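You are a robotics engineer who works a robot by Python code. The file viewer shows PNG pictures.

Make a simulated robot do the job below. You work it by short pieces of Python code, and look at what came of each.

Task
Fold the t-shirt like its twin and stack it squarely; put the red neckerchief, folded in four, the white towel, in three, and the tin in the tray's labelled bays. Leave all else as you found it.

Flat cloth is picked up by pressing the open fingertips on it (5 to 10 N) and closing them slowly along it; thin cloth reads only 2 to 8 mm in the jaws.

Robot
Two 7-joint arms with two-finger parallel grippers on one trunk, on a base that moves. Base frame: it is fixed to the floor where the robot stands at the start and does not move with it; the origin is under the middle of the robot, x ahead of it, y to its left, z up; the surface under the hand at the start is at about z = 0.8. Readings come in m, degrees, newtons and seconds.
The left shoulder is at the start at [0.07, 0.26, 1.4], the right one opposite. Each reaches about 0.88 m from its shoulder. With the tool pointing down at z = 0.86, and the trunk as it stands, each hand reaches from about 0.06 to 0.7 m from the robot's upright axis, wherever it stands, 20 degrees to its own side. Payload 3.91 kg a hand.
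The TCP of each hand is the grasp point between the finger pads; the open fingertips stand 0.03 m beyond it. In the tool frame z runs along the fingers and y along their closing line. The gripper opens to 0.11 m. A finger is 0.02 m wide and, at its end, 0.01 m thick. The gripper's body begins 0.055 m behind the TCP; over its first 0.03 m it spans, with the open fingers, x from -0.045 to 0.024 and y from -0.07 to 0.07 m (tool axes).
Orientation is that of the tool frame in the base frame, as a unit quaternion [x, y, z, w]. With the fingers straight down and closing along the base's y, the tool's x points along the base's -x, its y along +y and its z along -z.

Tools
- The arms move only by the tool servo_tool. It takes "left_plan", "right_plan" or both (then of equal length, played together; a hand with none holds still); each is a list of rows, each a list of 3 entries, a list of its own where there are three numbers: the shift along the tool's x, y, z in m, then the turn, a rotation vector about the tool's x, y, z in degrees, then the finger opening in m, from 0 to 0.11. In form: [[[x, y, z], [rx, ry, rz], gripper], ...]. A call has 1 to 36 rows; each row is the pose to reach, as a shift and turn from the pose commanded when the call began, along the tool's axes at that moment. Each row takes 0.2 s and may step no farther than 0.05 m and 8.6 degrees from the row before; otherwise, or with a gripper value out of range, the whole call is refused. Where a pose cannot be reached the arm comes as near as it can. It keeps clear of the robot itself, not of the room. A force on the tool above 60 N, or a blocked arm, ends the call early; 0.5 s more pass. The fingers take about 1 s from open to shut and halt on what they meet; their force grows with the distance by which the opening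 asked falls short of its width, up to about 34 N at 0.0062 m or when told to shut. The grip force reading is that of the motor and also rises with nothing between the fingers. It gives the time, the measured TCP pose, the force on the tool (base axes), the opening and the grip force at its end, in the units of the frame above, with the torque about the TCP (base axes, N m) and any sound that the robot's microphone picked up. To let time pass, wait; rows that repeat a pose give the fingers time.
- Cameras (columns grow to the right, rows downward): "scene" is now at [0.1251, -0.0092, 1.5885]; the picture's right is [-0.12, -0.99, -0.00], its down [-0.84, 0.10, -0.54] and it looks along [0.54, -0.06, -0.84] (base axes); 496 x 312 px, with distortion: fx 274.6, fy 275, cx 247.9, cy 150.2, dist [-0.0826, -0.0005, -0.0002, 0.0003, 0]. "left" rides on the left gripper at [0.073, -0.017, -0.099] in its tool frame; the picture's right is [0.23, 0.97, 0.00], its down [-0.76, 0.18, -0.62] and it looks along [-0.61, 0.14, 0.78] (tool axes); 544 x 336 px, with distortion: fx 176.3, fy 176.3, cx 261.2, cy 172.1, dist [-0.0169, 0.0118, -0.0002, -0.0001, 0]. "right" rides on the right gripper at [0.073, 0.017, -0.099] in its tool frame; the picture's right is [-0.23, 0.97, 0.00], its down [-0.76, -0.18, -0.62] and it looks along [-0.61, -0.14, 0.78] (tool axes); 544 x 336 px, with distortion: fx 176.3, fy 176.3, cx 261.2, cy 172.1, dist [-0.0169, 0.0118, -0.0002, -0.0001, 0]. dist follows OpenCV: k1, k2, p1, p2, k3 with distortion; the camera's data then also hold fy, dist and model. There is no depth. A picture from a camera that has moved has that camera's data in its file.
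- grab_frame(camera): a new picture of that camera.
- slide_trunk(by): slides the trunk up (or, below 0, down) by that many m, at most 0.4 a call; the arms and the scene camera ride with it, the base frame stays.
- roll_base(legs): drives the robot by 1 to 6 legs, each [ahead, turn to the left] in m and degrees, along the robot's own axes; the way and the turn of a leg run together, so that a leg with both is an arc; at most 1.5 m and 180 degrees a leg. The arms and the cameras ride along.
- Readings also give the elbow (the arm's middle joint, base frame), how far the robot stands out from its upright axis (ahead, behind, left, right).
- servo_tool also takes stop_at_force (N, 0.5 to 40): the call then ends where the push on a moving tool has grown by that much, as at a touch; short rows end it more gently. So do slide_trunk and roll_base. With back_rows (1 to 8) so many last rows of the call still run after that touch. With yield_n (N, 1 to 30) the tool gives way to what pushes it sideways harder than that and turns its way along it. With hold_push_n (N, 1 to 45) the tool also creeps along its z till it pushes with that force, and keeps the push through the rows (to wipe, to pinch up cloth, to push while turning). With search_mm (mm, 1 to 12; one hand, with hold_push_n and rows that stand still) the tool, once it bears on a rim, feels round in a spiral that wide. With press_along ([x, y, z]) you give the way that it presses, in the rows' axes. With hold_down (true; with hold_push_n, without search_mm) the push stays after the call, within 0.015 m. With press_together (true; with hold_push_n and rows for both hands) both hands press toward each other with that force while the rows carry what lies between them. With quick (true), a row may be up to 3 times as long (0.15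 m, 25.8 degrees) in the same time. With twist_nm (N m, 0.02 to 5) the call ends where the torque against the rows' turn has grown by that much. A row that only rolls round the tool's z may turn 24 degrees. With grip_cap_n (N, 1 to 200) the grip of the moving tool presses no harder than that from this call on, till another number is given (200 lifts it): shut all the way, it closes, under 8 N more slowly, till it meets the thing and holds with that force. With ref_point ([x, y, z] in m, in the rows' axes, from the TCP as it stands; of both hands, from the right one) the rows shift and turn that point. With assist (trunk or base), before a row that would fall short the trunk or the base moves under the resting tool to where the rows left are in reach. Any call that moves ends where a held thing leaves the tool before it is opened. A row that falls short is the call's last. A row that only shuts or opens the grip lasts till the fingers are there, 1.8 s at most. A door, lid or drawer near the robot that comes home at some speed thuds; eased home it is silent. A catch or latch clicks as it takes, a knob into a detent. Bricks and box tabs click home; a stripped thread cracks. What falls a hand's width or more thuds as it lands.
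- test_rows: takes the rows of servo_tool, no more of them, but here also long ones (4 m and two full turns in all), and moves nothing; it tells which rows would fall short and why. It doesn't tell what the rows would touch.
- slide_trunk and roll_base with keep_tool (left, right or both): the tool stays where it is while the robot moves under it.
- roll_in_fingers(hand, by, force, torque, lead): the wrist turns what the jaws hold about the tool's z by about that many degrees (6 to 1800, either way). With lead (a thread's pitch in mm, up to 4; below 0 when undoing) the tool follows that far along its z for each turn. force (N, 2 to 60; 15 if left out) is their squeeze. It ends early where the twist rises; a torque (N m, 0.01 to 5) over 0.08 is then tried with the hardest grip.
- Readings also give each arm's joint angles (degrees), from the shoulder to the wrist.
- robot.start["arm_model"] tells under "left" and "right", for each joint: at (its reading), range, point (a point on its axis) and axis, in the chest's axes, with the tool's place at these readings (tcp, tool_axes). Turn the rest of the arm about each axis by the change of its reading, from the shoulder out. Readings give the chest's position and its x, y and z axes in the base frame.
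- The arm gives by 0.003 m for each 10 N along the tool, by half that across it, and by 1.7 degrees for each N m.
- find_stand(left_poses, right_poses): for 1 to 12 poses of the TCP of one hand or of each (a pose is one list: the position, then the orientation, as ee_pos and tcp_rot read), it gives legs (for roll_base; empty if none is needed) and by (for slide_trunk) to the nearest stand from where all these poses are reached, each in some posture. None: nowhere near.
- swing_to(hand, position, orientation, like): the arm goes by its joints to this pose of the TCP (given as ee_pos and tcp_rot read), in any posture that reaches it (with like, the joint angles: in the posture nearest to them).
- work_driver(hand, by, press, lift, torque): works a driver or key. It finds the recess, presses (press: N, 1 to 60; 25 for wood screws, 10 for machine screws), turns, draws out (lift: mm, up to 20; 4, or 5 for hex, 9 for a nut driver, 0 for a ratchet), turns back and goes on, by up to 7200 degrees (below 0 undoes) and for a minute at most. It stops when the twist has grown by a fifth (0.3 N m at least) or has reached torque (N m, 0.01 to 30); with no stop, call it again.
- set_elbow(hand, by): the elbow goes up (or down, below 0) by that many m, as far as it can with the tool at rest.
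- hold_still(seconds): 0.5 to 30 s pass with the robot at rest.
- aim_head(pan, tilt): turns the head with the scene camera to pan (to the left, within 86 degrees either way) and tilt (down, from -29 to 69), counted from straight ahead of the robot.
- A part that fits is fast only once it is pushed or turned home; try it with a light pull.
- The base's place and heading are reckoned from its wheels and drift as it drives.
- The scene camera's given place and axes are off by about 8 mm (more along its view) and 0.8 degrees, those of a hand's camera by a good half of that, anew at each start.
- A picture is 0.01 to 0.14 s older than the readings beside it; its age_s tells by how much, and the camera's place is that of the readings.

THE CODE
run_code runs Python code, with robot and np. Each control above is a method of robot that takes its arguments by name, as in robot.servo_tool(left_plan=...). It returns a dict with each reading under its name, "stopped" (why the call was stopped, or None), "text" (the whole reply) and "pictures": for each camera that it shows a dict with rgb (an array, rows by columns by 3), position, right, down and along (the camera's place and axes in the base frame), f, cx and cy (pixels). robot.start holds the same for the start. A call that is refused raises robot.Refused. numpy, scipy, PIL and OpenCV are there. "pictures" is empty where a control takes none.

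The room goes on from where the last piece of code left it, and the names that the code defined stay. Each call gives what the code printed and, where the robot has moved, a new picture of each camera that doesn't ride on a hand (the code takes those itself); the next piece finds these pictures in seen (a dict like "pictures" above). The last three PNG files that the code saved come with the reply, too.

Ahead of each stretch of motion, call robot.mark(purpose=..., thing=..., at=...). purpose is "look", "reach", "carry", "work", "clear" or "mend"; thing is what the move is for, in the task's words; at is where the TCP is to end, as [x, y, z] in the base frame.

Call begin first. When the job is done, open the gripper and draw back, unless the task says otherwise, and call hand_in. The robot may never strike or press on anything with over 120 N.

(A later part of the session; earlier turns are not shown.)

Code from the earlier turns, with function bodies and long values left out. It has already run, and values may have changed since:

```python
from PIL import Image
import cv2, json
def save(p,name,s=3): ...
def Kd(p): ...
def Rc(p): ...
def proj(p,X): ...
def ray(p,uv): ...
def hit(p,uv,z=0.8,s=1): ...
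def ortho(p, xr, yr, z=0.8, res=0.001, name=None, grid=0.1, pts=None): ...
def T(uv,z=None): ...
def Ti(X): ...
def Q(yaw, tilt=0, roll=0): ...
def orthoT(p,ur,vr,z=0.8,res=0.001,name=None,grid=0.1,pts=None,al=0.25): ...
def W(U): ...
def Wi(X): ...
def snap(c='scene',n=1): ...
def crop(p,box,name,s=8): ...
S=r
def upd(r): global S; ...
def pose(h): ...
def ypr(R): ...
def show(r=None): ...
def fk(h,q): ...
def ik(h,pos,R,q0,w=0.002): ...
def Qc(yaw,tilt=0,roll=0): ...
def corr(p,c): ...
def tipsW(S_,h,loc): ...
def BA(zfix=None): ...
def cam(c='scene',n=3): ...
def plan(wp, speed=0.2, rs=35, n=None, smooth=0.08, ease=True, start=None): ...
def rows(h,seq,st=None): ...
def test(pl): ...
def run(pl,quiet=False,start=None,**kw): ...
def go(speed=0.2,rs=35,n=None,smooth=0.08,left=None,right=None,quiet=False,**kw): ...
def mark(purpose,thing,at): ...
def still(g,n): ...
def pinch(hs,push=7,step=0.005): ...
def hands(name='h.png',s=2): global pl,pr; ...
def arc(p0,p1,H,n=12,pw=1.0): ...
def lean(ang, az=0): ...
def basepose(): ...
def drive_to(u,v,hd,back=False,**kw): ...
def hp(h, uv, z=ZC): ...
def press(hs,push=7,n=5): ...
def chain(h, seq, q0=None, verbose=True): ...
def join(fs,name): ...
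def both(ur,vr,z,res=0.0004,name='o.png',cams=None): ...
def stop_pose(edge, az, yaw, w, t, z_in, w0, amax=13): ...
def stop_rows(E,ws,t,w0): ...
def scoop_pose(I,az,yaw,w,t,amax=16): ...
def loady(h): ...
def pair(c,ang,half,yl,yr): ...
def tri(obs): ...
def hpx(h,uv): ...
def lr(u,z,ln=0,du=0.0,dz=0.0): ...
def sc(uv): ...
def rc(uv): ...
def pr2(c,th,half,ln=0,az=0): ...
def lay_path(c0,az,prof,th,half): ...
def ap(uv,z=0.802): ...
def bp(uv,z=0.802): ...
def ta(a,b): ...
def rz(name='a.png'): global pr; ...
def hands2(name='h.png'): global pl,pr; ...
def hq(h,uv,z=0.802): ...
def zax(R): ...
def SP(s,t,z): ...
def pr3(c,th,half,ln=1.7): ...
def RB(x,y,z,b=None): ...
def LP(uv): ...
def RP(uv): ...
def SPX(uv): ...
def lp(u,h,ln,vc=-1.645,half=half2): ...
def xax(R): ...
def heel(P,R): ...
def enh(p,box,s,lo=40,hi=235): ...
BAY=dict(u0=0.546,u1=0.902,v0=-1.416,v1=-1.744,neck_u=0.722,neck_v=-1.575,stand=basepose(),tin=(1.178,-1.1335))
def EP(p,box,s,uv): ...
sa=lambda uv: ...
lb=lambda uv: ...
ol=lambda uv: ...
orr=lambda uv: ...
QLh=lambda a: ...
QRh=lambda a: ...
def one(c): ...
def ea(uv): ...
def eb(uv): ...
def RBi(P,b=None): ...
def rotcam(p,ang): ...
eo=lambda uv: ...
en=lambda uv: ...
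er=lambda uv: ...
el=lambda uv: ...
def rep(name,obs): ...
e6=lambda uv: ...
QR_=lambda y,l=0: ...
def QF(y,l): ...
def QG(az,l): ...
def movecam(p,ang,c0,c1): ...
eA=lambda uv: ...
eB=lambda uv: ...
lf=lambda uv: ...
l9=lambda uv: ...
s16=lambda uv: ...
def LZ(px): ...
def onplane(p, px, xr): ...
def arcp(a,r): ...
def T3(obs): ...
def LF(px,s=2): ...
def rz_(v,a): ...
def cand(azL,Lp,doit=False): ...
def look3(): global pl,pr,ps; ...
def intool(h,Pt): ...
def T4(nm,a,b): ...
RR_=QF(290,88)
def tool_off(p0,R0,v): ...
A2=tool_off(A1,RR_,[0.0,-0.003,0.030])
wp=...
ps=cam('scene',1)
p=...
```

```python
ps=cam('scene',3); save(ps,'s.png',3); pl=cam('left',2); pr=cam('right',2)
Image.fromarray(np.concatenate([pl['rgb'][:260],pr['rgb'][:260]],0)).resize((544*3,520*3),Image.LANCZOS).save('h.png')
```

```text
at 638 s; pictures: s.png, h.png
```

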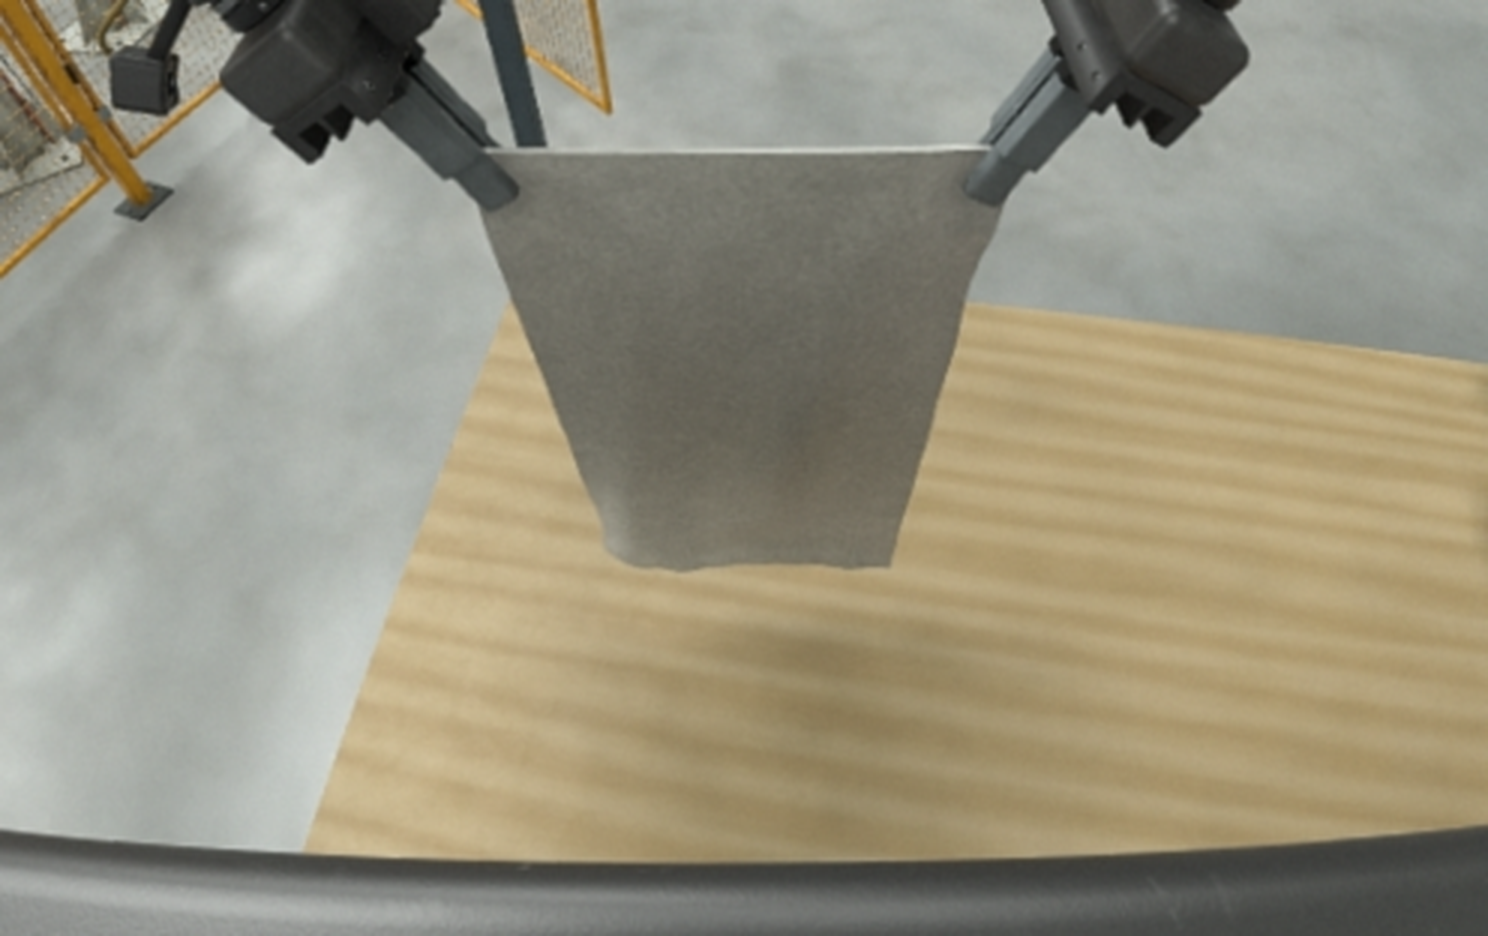

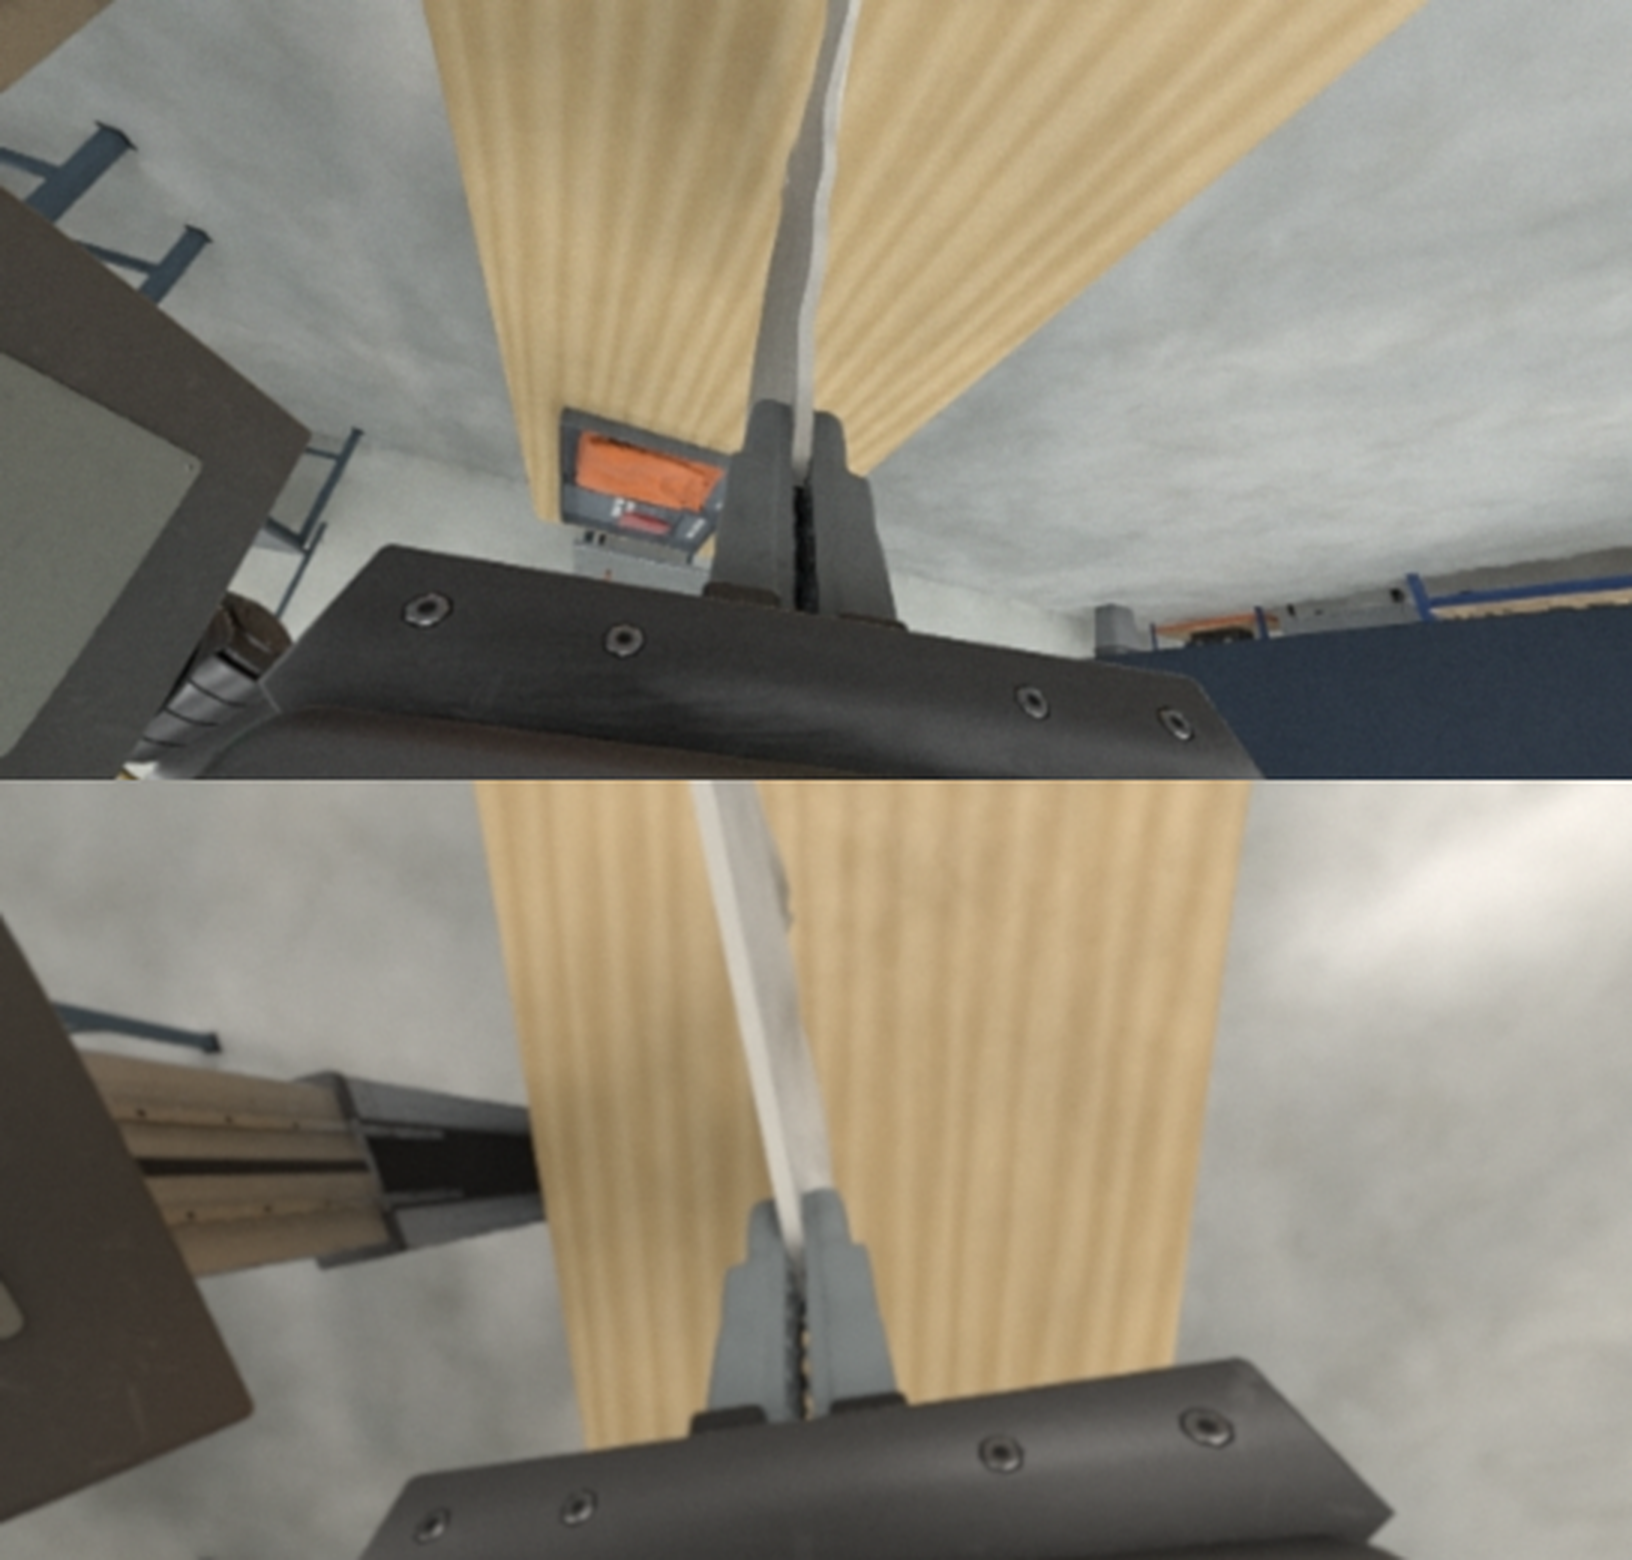

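```python
for nm,px in dict(N=(490,150),T2=(992,148),Ltop=(480,208),Rtop=(1003,207),BR=(890,567),Bm=(760,564),Bl=(680,571),BL=(604,541),Lm=(568,440),Rm=(927,440)).items():
    print(nm,onplane(ps,(np.array(px)+.5)/3-.5,0.46))
print(T3([SPX((890,567)),LP((786,182))]))
print(BAY)
enh(pl,(220,0,330,120),8,60,235).save('c.png'); enh(pr,(210,0,320,120),8,60,235).save('h.png'); enh(ps,(190,160,310,200),10,60,200).save('s.png')
```

```text
N [[0.46  0.122 1.362]]
T2 [[ 0.46  -0.124  1.36 ]]
Ltop [[0.46  0.137 1.326]]
Rtop [[ 0.46  -0.138  1.322]]
BR [[ 0.46  -0.143  0.865]]
Bm [[ 0.46  -0.014  0.876]]
Bl [[0.46  0.066 0.861]]
BL [[0.46  0.131 0.93 ]]
Lm [[0.46  0.132 1.102]]
Rm [[ 0.46  -0.138  1.097]]
(array([ 0.457, -0.141,  0.864]), [0.0032, 0.0032])
{'u0': 0.546, 'u1': 0.902, 'v0': -1.416, 'v1': -1.744, 'neck_u': 0.722, 'neck_v': -1.575, 'stand': (np.float64(0.2711226550340991), np.float64(-1.57165612717252), np.float64(0.8000000000000007)), 'tin': (1.178, -1.1335)}
at 638 s; pictures: c.png, h.png, s.png
```

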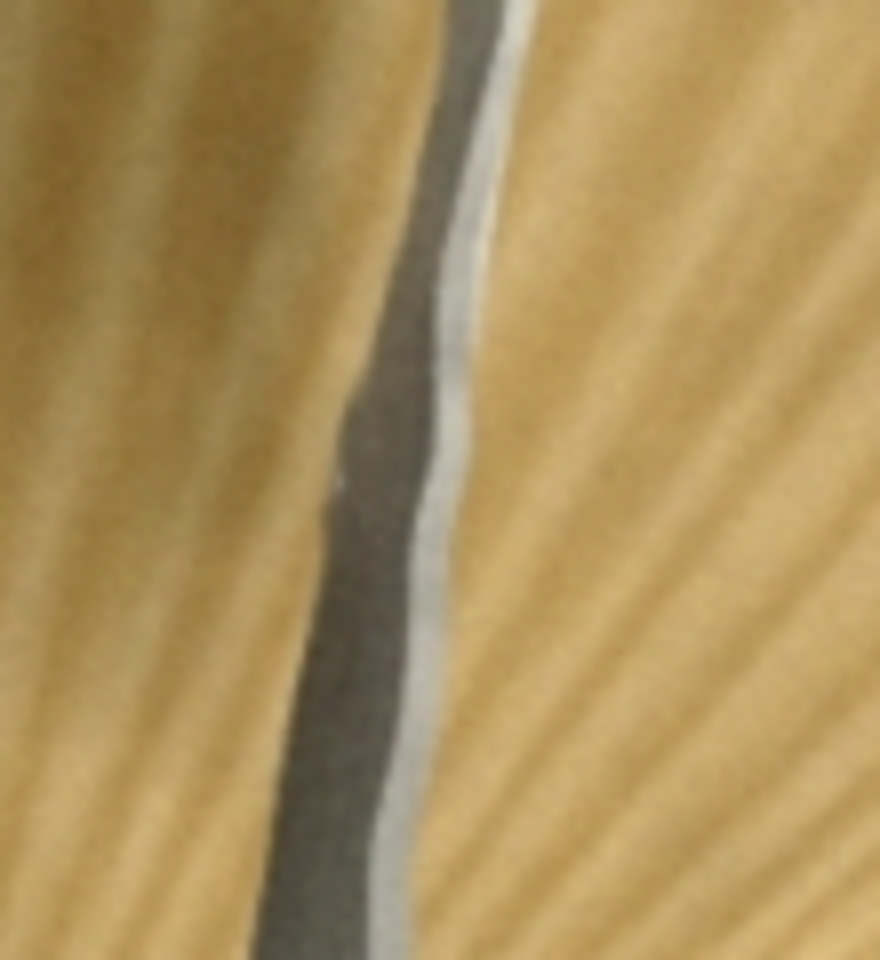

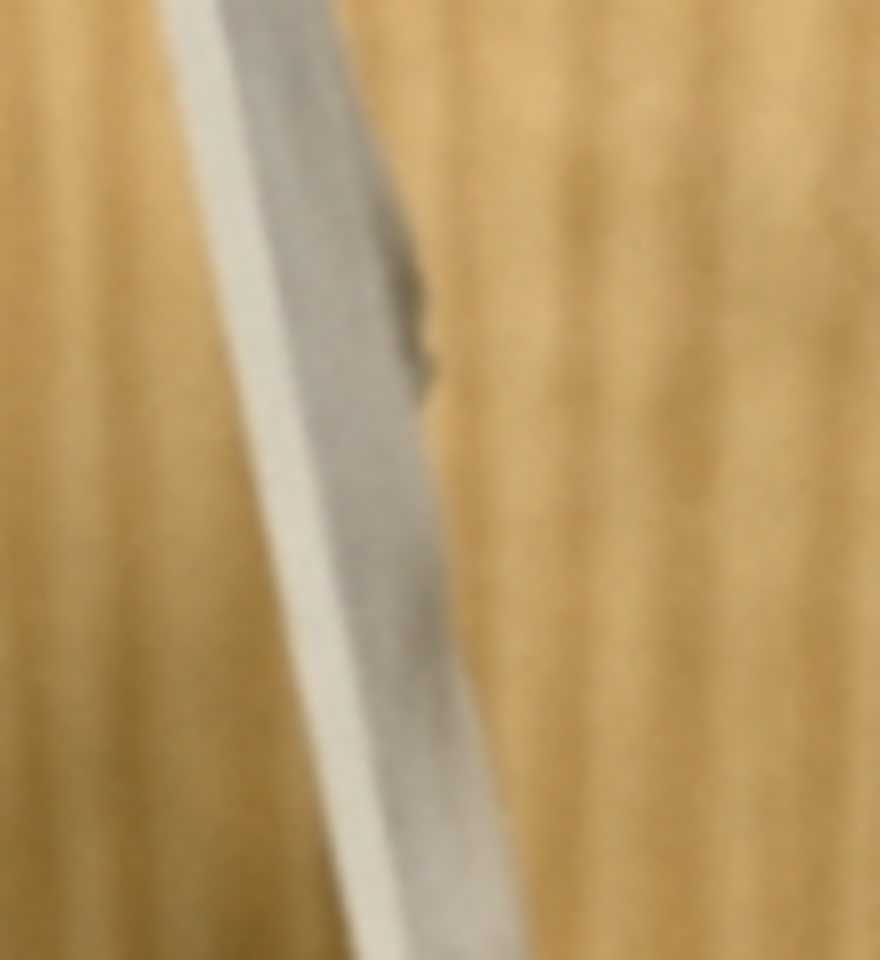

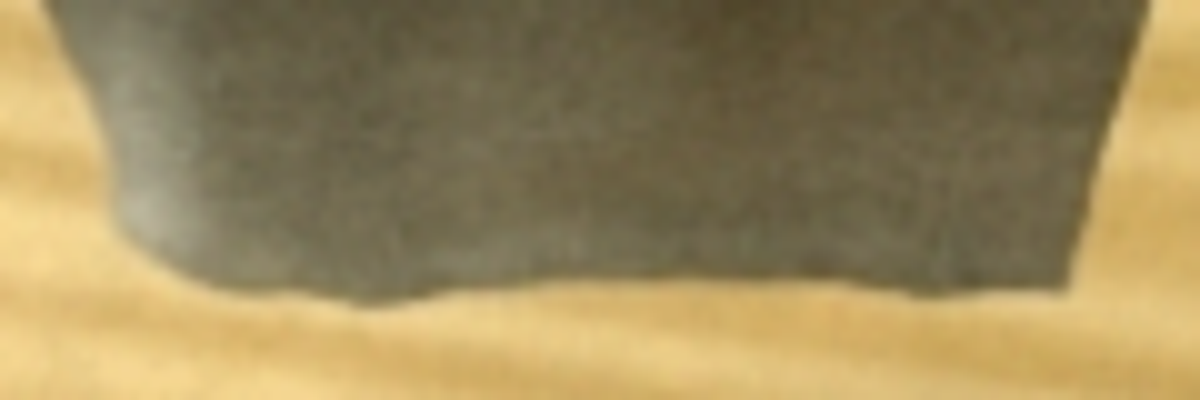

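```python
import time
class Sheet:
    def __init__(s,Lgb=0.03,L=0.495,N=33,mu=0.7,th=0.005,hand=(0.71,1.31),floor=0.804,wall=(0.540,0.546,0.833)):
        s.h=L/N; s.N=N; s.mu=mu; s.th=th; s.floor=floor; s.wall=wall
        s.x=np.c_[np.full(N+1,hand[0]),hand[1]-L+np.arange(N+1)*s.h]; s.v=np.zeros_like(s.x)
        s.kb=9.81*Lgb**3/s.h**4; s.ks=3e6; s.hand=np.array([hand[0],hand[1],0.0])
        I,J=np.meshgrid(np.arange(N+1),np.arange(N),indexing='ij'); s.far=np.abs(I-J-0.5)>2
    def copy(s):
        import copy; return copy.deepcopy(s)
    def move(s,tg,T,dt=4e-4):
        n=int(T/dt); h0=s.hand.copy(); tg=np.array(tg,float); x,v=s.x,s.v; N=s.N; pi=pj=np.zeros(0,int)
        for k in range(n):
            hh=h0+(tg-h0)*(k+1)/n; a=np.radians(hh[2]); dd=np.array([np.sin(a),-np.cos(a)])
            x[N]=hh[:2]; x[N-1]=hh[:2]+dd*s.h; x[N-2]=hh[:2]+dd*2*s.h; v[N-2:]=0
            e=x[1:]-x[:-1]; l=np.sqrt((e*e).sum(1)); t=e/l[:,None]
            f=np.zeros_like(x); f[:,1]=-9.81
            fs=(s.ks*(l-s.h)+150*((v[1:]-v[:-1])*t).sum(1))[:,None]*t; f[:-1]+=fs; f[1:]-=fs
            ang=np.arctan2(t[:-1,0]*t[1:,1]-t[:-1,1]*t[1:,0],(t[:-1]*t[1:]).sum(1)); M=np.r_[0,s.kb*s.h**2*ang,0]
            nn=np.c_[-t[:,1],t[:,0]]/l[:,None]; fb=(M[1:]-M[:-1])[:,None]*nn; f[1:]+=fb; f[:-1]-=fb
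            f-=4.0*v
            if k%25==0:
                w=x[:,None]-x[None,:-1]; q=np.clip((w*t[None]).sum(2)/l[None],0,1); d=np.linalg.norm(w-q[:,:,None]*e[None],axis=2)
                pi,pj=np.nonzero((d<s.th+0.006)&s.far)
            if len(pi):
                w=x[pi]-x[pj]; q=np.clip((w*t[pj]).sum(1)/l[pj],0,1)[:,None]; dv=w-q*e[pj]; d=np.sqrt((dv*dv).sum(1))+1e-9; nr=dv/d[:,None]
                rv=v[pi]-(1-q)*v[pj]-q*v[pj+1]; vn=(rv*nr).sum(1); fn=np.where(d<s.th,np.maximum(6e4*(s.th-d)-60*vn,0),0)
                vt=rv-vn[:,None]*nr; sp=np.sqrt((vt*vt).sum(1))+1e-9
                fc=fn[:,None]*nr-np.minimum(s.mu*fn,400*sp*(fn>0))[:,None]*vt/sp[:,None]
                np.add.at(f,pi,fc); np.add.at(f,pj,-(1-q)*fc); np.add.at(f,pj+1,-q*fc)
            v+=f*dt
            zf=s.floor+s.th/2; c=(x[:,1]+v[:,1]*dt<zf)
            if c.any():
                dvn=(zf-x[c,1])/dt-v[c,1]; v[c,1]+=dvn; v[c,0]-=np.clip(v[c,0],-s.mu*dvn,s.mu*dvn)
            if s.wall:
                c=(x[:,0]+v[:,0]*dt<s.wall[1]+s.th/2)&(x[:,1]<s.wall[2])&(x[:,0]>s.wall[1])
                v[c,0]=np.maximum(v[c,0],0)
            x+=v*dt
        s.hand=tg; return s
def draw(sheets,name,ur=(0.45,0.85),zr=(0.79,1.1),sc=1500):
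    ims=[]
    for group in sheets:
        im=np.full((int((zr[1]-zr[0])*sc),int((ur[1]-ur[0])*sc),3),255,np.uint8); P=lambda u,z:(int((u-ur[0])*sc),int((zr[1]-z)*sc))
        for u in np.arange(0.45,0.86,0.05): cv2.line(im,P(u,zr[0]),P(u,zr[1]),(225,225,225),1)
        cv2.line(im,P(ur[0],0.804),P(ur[1],0.804),(0,0,0),1); cv2.rectangle(im,P(0.540,0.804),P(0.546,0.833),(0,0,0),-1); cv2.rectangle(im,P(0.724,0.804),P(0.88,0.82),(255,0,0),1)
        for i,x in enumerate(group):
            col=tuple(int(c) for c in cv2.applyColorMap(np.uint8([[i*255//max(len(group)-1,1)]]),cv2.COLORMAP_JET)[0,0][::-1])
            cv2.polylines(im,[np.array([P(*q) for q in x])],False,col,2 if i==len(group)-1 else 1)
        ims.append(im)
    Image.fromarray(np.concatenate(ims,1)).save(name)
def simrun(Lgb,path,**k):
    s=Sheet(Lgb,hand=path[0][:2],**k); fr=[]
    for w in path[1:]:
        T=max(np.linalg.norm(np.array(w[:2])-s.hand[:2])/0.12,0.3); s.move(w,T); fr.append(s.x.copy())
    s.move(s.hand,0.5); fr.append(s.x.copy()); return s,fr
def summ(x):
    u=x[:,0]; n=len(u); i1=np.argmin(u[:2*n//3]); i2=i1+np.argmax(u[i1:]); return 'edge %.3f fold1 %.3f (s %.3f) fold2 %.3f (s %.3f) top %.3f zmax %.3f'%(u[0],u[i1],i1*0.015,u[i2],i2*0.015,u[-1],x[:-3,1].max())
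path=[(0.705,1.31,0),(0.70,1.296,0),(0.655,1.285,0),(0.555,1.16,0),(0.64,1.10,0),(0.73,1.0,0),(0.64,0.94,15),(0.565,0.865,45)]
t0=time.time(); G=[]
for Lg in (0.02,0.03,0.04):
    s,fr=simrun(Lg,path); print(Lg,summ(s.x),time.time()-t0); G.append(fr)
draw(G,'c.png')
```

```text
0.02 edge 0.703 fold1 0.561 (s 0.150) fold2 0.721 (s 0.315) top 0.565 zmax 0.832 1.5130796432495117
0.03 edge 0.701 fold1 0.564 (s 0.150) fold2 0.717 (s 0.315) top 0.565 zmax 0.836 2.97037410736084
0.04 edge 0.711 fold1 0.552 (s 0.165) fold2 0.698 (s 0.345) top 0.565 zmax 0.847 4.3164331912994385
at 638 s; pictures: c.png
```

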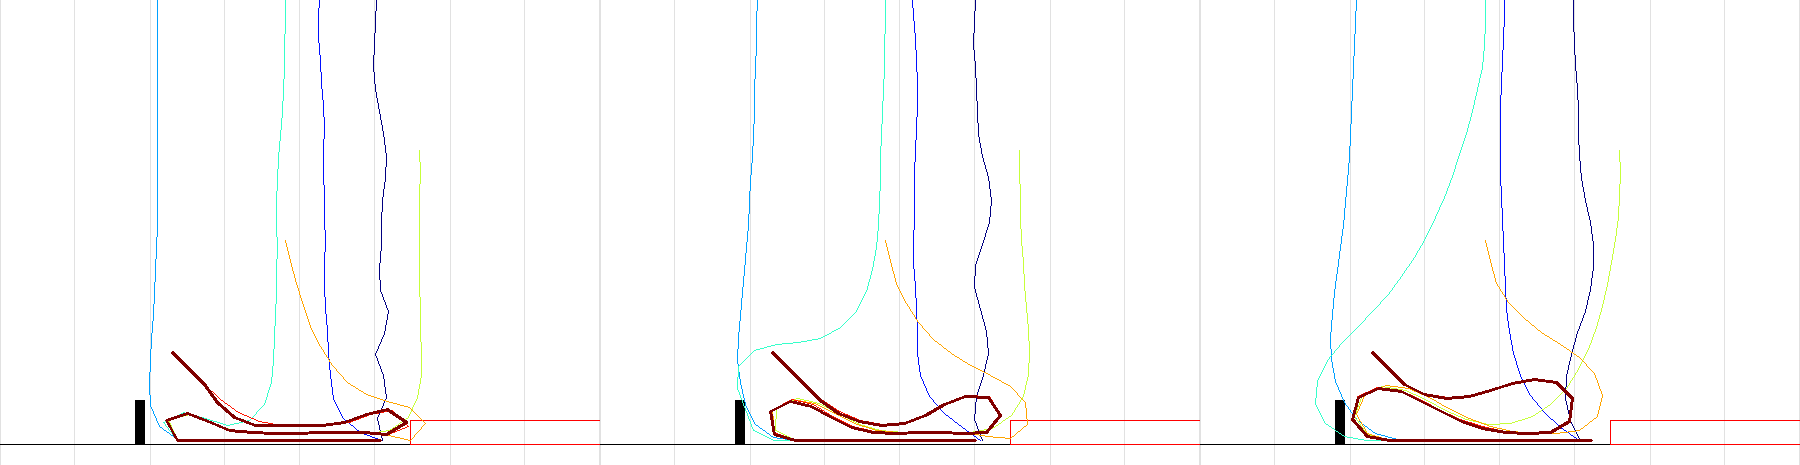

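```python
print(hq('left',[(120,138),(200,234),(355,430)],z=0.0).round(2))
print(hq('right',[(215,1045)],z=0.0).round(2))
Image.fromarray(pl['rgb'][::-1,::-1]).resize((544*3,336*3),Image.LANCZOS).save('h.png')
print([k for k in S.keys()]); print(S.get('text'))
```

```text
[[-0.89 -1.69  0.  ]
 [-0.88 -2.03  0.  ]
 [-0.85 -3.49  0.  ]]
[[-0.95  0.11  0.  ]]
['stopped', 'text', 'time', 'left_ee_pos', 'left_tcp_rot', 'left_wrist_force', 'left_ft_torque', 'left_grip_width', 'left_finger_force', 'left_joint angles', 'left_elbow', 'right_ee_pos', 'right_tcp_rot', 'right_wrist_force', 'right_ft_torque', 'right_grip_width', 'right_finger_force', 'right_joint angles', 'right_elbow', "left joints allow a turn about the tool's z of", "right joints allow a turn about the tool's z of", 'trunk travel left (down, up)', 'robot x, y, heading', 'stands out', 'chest position', 'chest axes', 'head pan, tilt', 'stopped in row 10 (left hand)', 'pictures']
time: 636.5
left_ee_pos: [0.7449, 0.1721, 1.3637]
left_tcp_rot: [0.496, 0.832, -0.129, 0.215]
left_wrist_force: [1.0, -1.1, 0.0]
left_ft_torque: [0.02, 0.05, -0.1]
left_grip_width: 0.0027
left_finger_force: 33.9
left_joint angles: [113.6, 40.3, -87.4, 117.5, -65.8, 27.7, 90.5]
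left_elbow: [0.488, 0.425, 1.548]
right_ee_pos: [0.8729, -0.0653, 1.3627]
right_tcp_rot: [0.501, 0.838, 0.113, -0.187]
right_wrist_force: [-0.7, 1.6, -0.6]
right_ft_torque: [-0.1, -0.04, 0.06]
right_grip_width: 0.0027
right_finger_force: 33.9
right_joint angles: [132.5, 34.8, -116.3, 117.7, -44.4, 31.4, -85.8]
right_elbow: [0.899, -0.414, 1.634]
left joints allow a turn about the tool's z of: [260.0, -80.0]
right joints allow a turn about the tool's z of: [260.0, -90.0]
trunk travel left (down, up): [-0.934, 0.006]
robot x, y, heading: [0.4041, -0.165, 28.3]
stands out: [0.52, 0.28, 0.55, 0.53]
chest position: [0.4038, -0.1647, 1.4235]
chest axes: [[0.8823, 0.4707, -0.0005], [-0.4707, 0.8823, -0.0002], [0.0003, 0.0004, 1.0]]
head pan, tilt: [-0.1, 58.0]
stopped in row 10 (left hand): the force on the tool changed by as much as was asked; the commanded pose now lies on the row's line, as far along as the tool got
at 638 s; pictures: h.png
```

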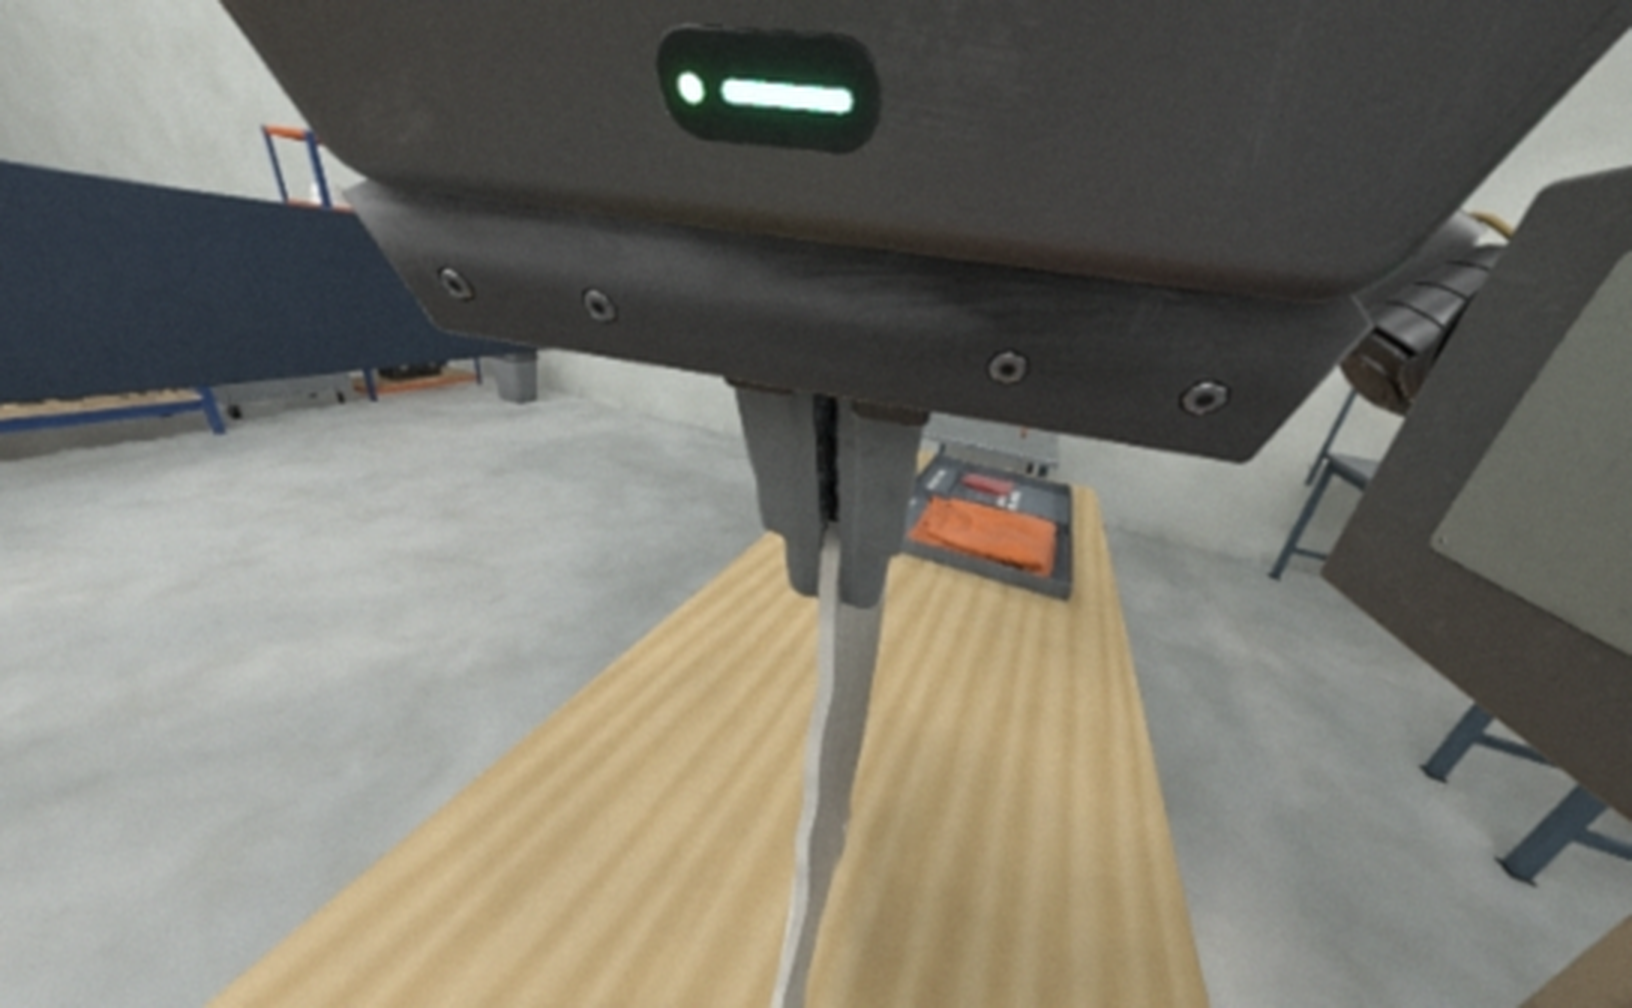

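```python
def simlegs(b,legs):
    u,v,h=b
    for d,a in legs:
        for k in range(50):
            hh=np.radians(h+a*(k+.5)/50); u+=d/50*np.cos(hh); v+=d/50*np.sin(hh)
        h+=a; print(round(u,3),round(v,3),round(h,1))
    return u,v,h
b=basepose()
legs=[[-0.13,-25],[0,-81.0],[1.225,0],[0.15,96.0]]
simlegs(b,legs)
mark('carry','white towel',(0.64,-1.58,1.364))
r=upd(robot.roll_base(legs=legs)); show()
hd=basepose()[2]; print(basepose())
```

```text
0.211 -0.26 -15.0
0.211 -0.26 -96.0
0.083 -1.478 -96.0
0.172 -1.577 0.0
t 654.0 stopped None base [ 0.1373 -1.5693  1.4235] -3.3000000000000007
  left [ 0.603  -1.4582  1.3632] ypr [-92.8  29.   -0.2] F [ 0.4 -0.6  0. ] w 0.0027 ff 33.7 elb [ 0.515 -1.109  1.548] q [113.4, 40.3, -87.2, 117.5, -65.9, 27.7, 90.5]
  right [ 0.5896 -1.7281  1.3634] ypr [-92.7 -25.3   0.1] F [ 0.3  0.8 -0.6] w 0.0027 ff 33.7 elb [ 0.432 -2.04   1.634] q [132.4, 34.9, -116.1, 117.7, -44.6, 31.5, -86.0]
(np.float64(0.13728917924396106), np.float64(-1.5693150253100332), np.float64(-3.3000000000000007))
at 654 s; pictures: scene
```

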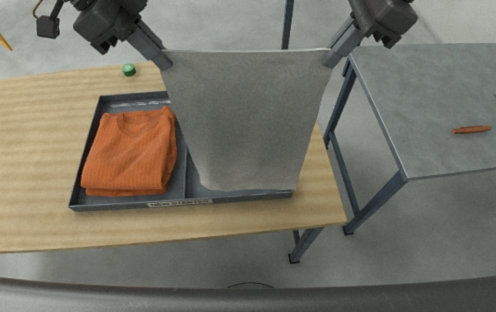

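```python
ps=cam('scene',5); pl=cam('left',3); pr=cam('right',3)
enh(ps,(160,150,350,240),8,20,220).save('s.png')
Image.fromarray(np.concatenate([pl['rgb'][:260],pr['rgb'][:260]],0)).resize((544*3,520*3),Image.LANCZOS).save('h.png')
orthoT(ps,(0.40,1.25),(-1.95,-0.95),z=0.833,res=0.001,name='c.png',grid=0.05)
```

```text
at 655 s; pictures: s.png, h.png, c.png
```

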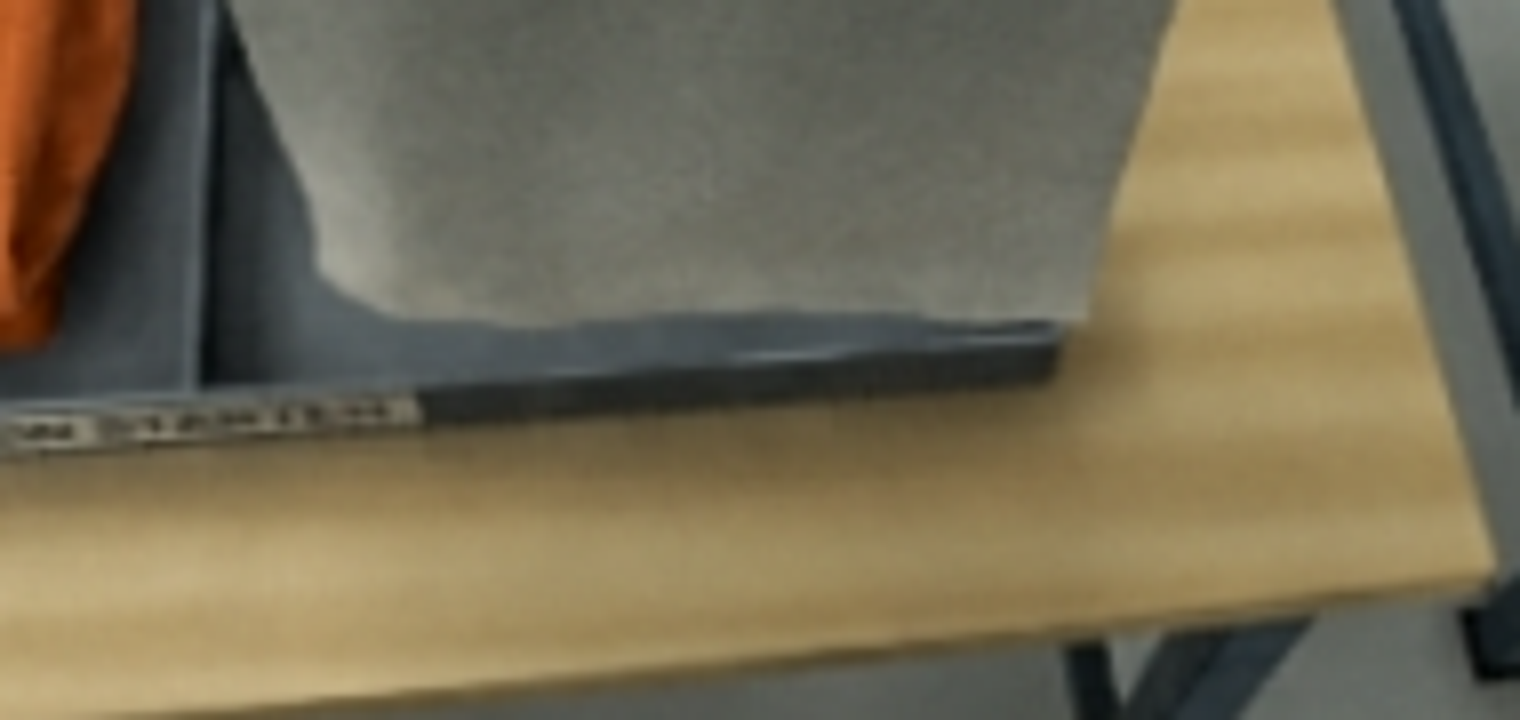

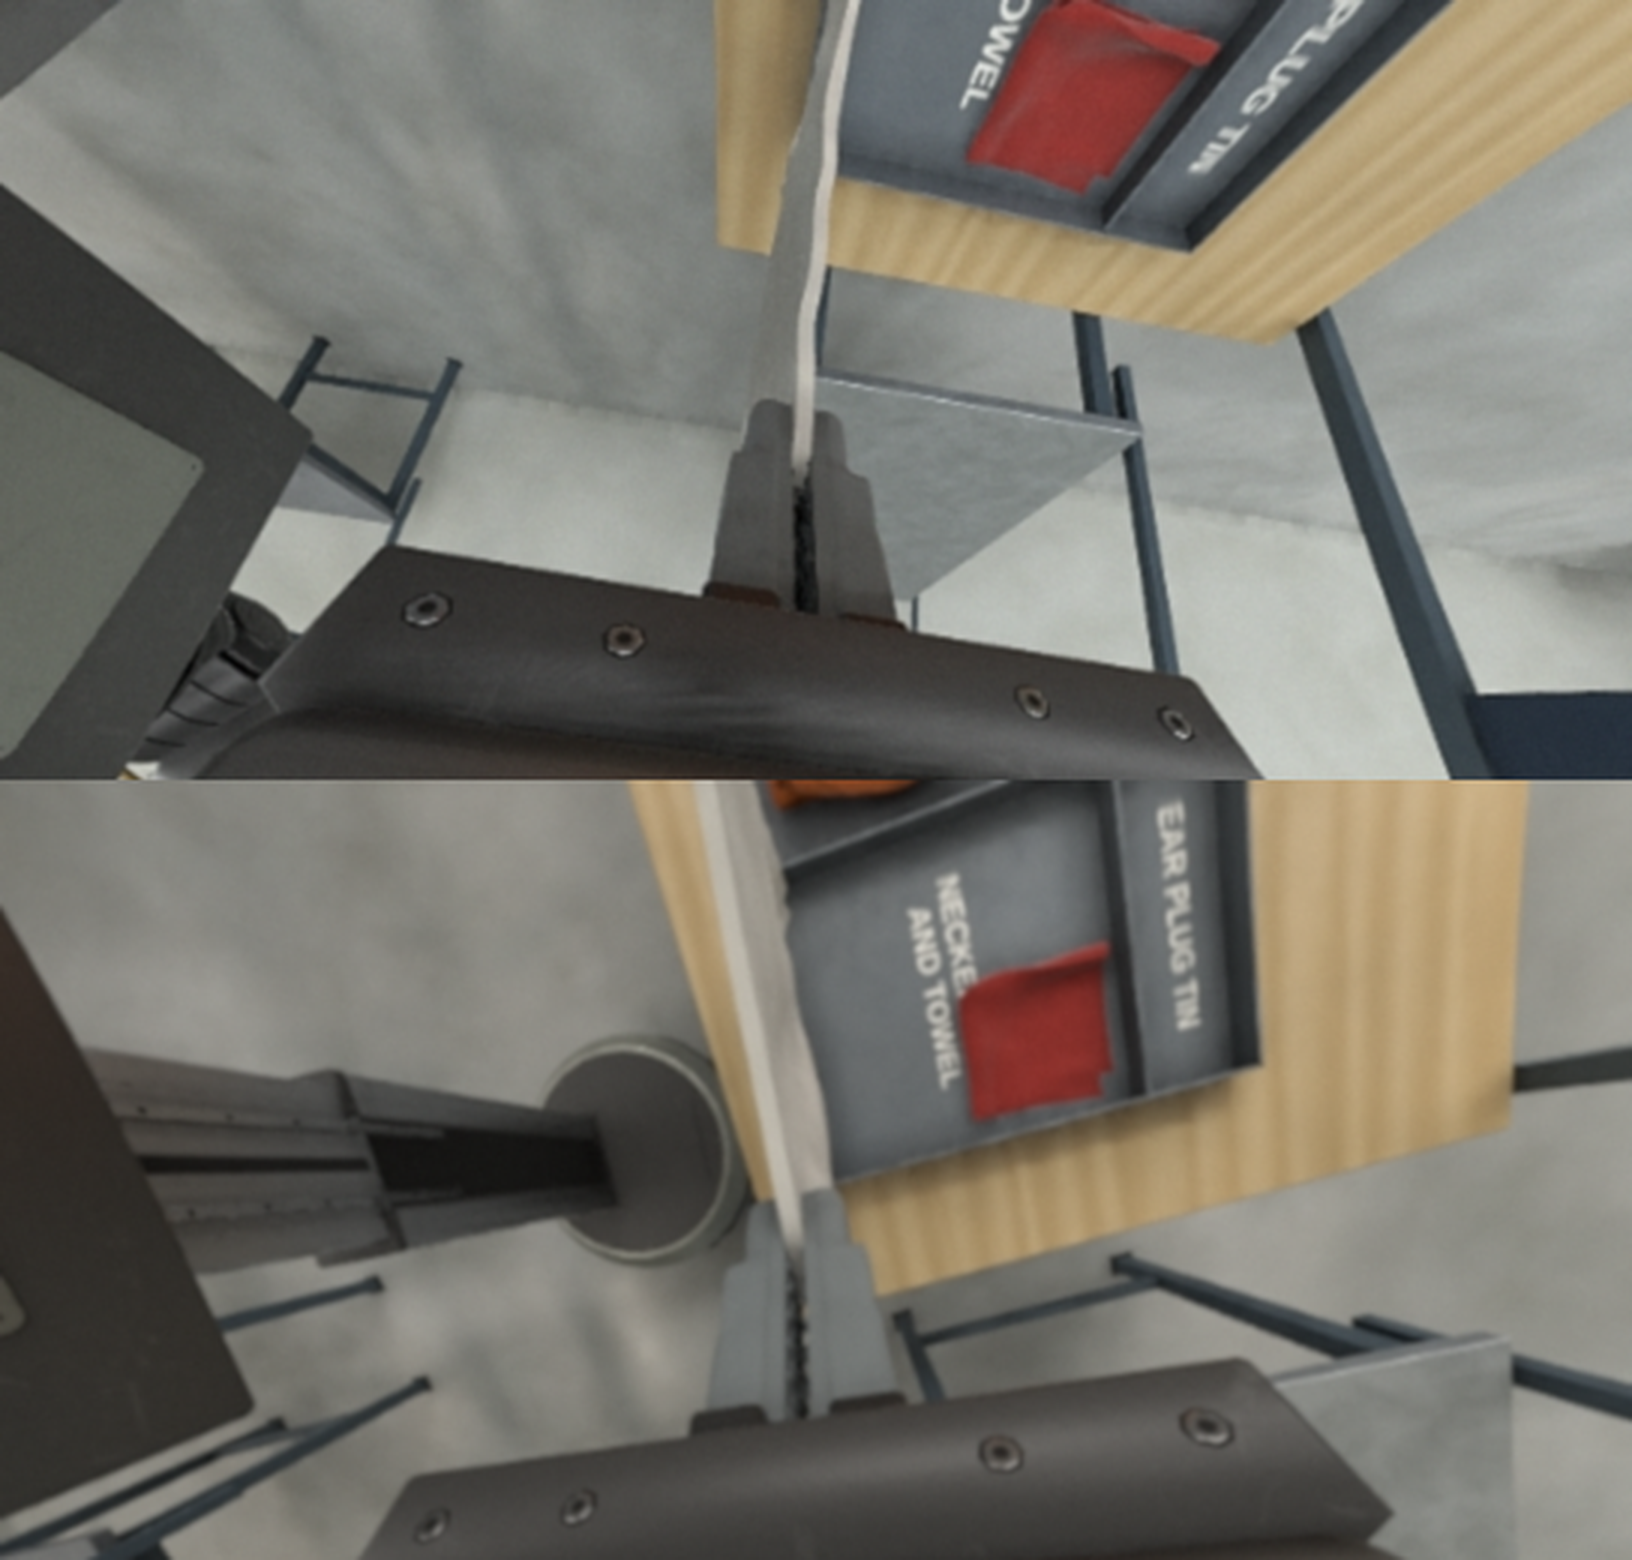

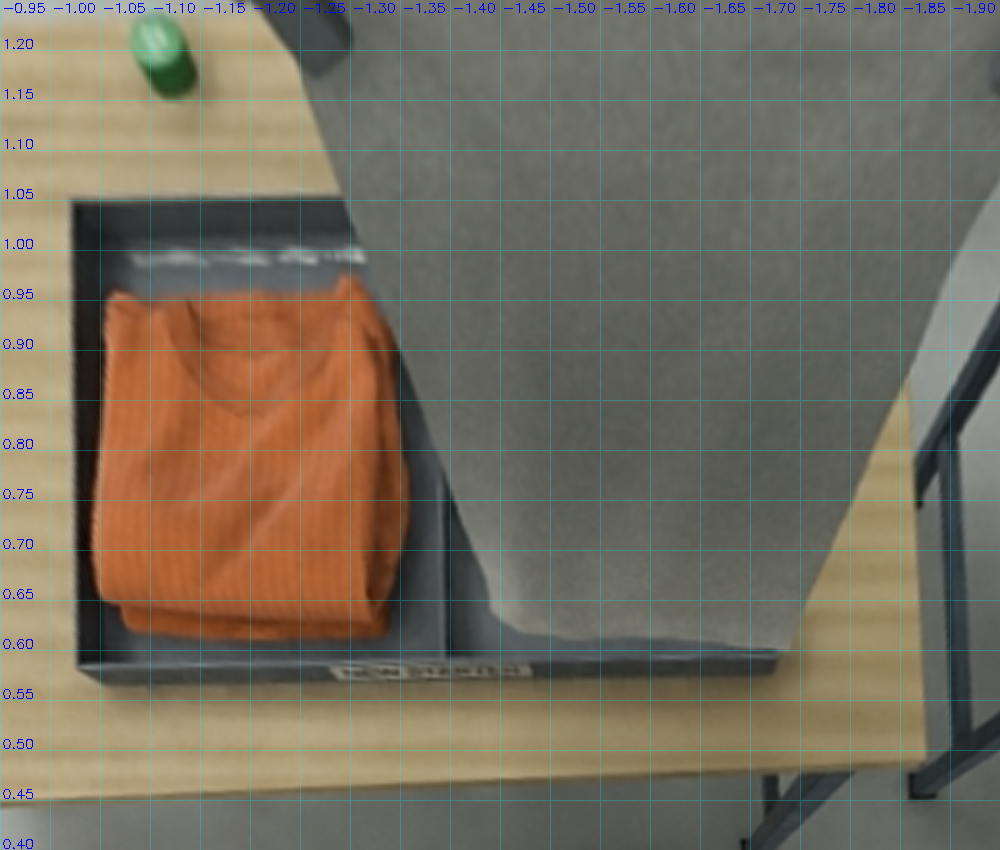

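```python
a=orthoT(pr,(0.55,1.10),(-1.80,-1.33),z=0.833,res=0.0006,name='c.png',grid=0.05)
b=orthoT(pr,(0.55,1.10),(-1.80,-1.33),z=0.808,res=0.0006,name='s.png',grid=0.05)
c=orthoT(pl,(0.55,1.10),(-1.80,-1.33),z=0.833,res=0.0006,name='h.png',grid=0.05)
print(tri([LP((1190,251)),RP((1260,1065))]), tri([LP((1107,228)),RP((1143,1097))]), tri([LP((968,160)),RP((973,1121))]))
print('near wall',Wi(hit(ps,[EP(ps,(160,150),8,q)[1] for q in [(195,388),(1058,335)]],z=0.833)), 'foot',Wi(hit(ps,[EP(ps,(160,150),8,q)[1] for q in [(195,445),(1055,380)]],z=0.800)))
```

```text
(array([ 1.0489, -1.7123,  0.8496]), [0.002, 0.002]) (array([ 0.9442, -1.7129,  0.8415]), [0.002, 0.002]) (array([ 0.7698, -1.6909,  0.8202]), [0.0008, 0.0008])
near wall [[ 0.593  -1.3946  0.833 ]
 [ 0.5948 -1.7271  0.833 ]] foot [[ 0.5829 -1.3883  0.8   ]
 [ 0.5897 -1.7295  0.8   ]]
at 655 s; pictures: c.png, s.png, h.png
```

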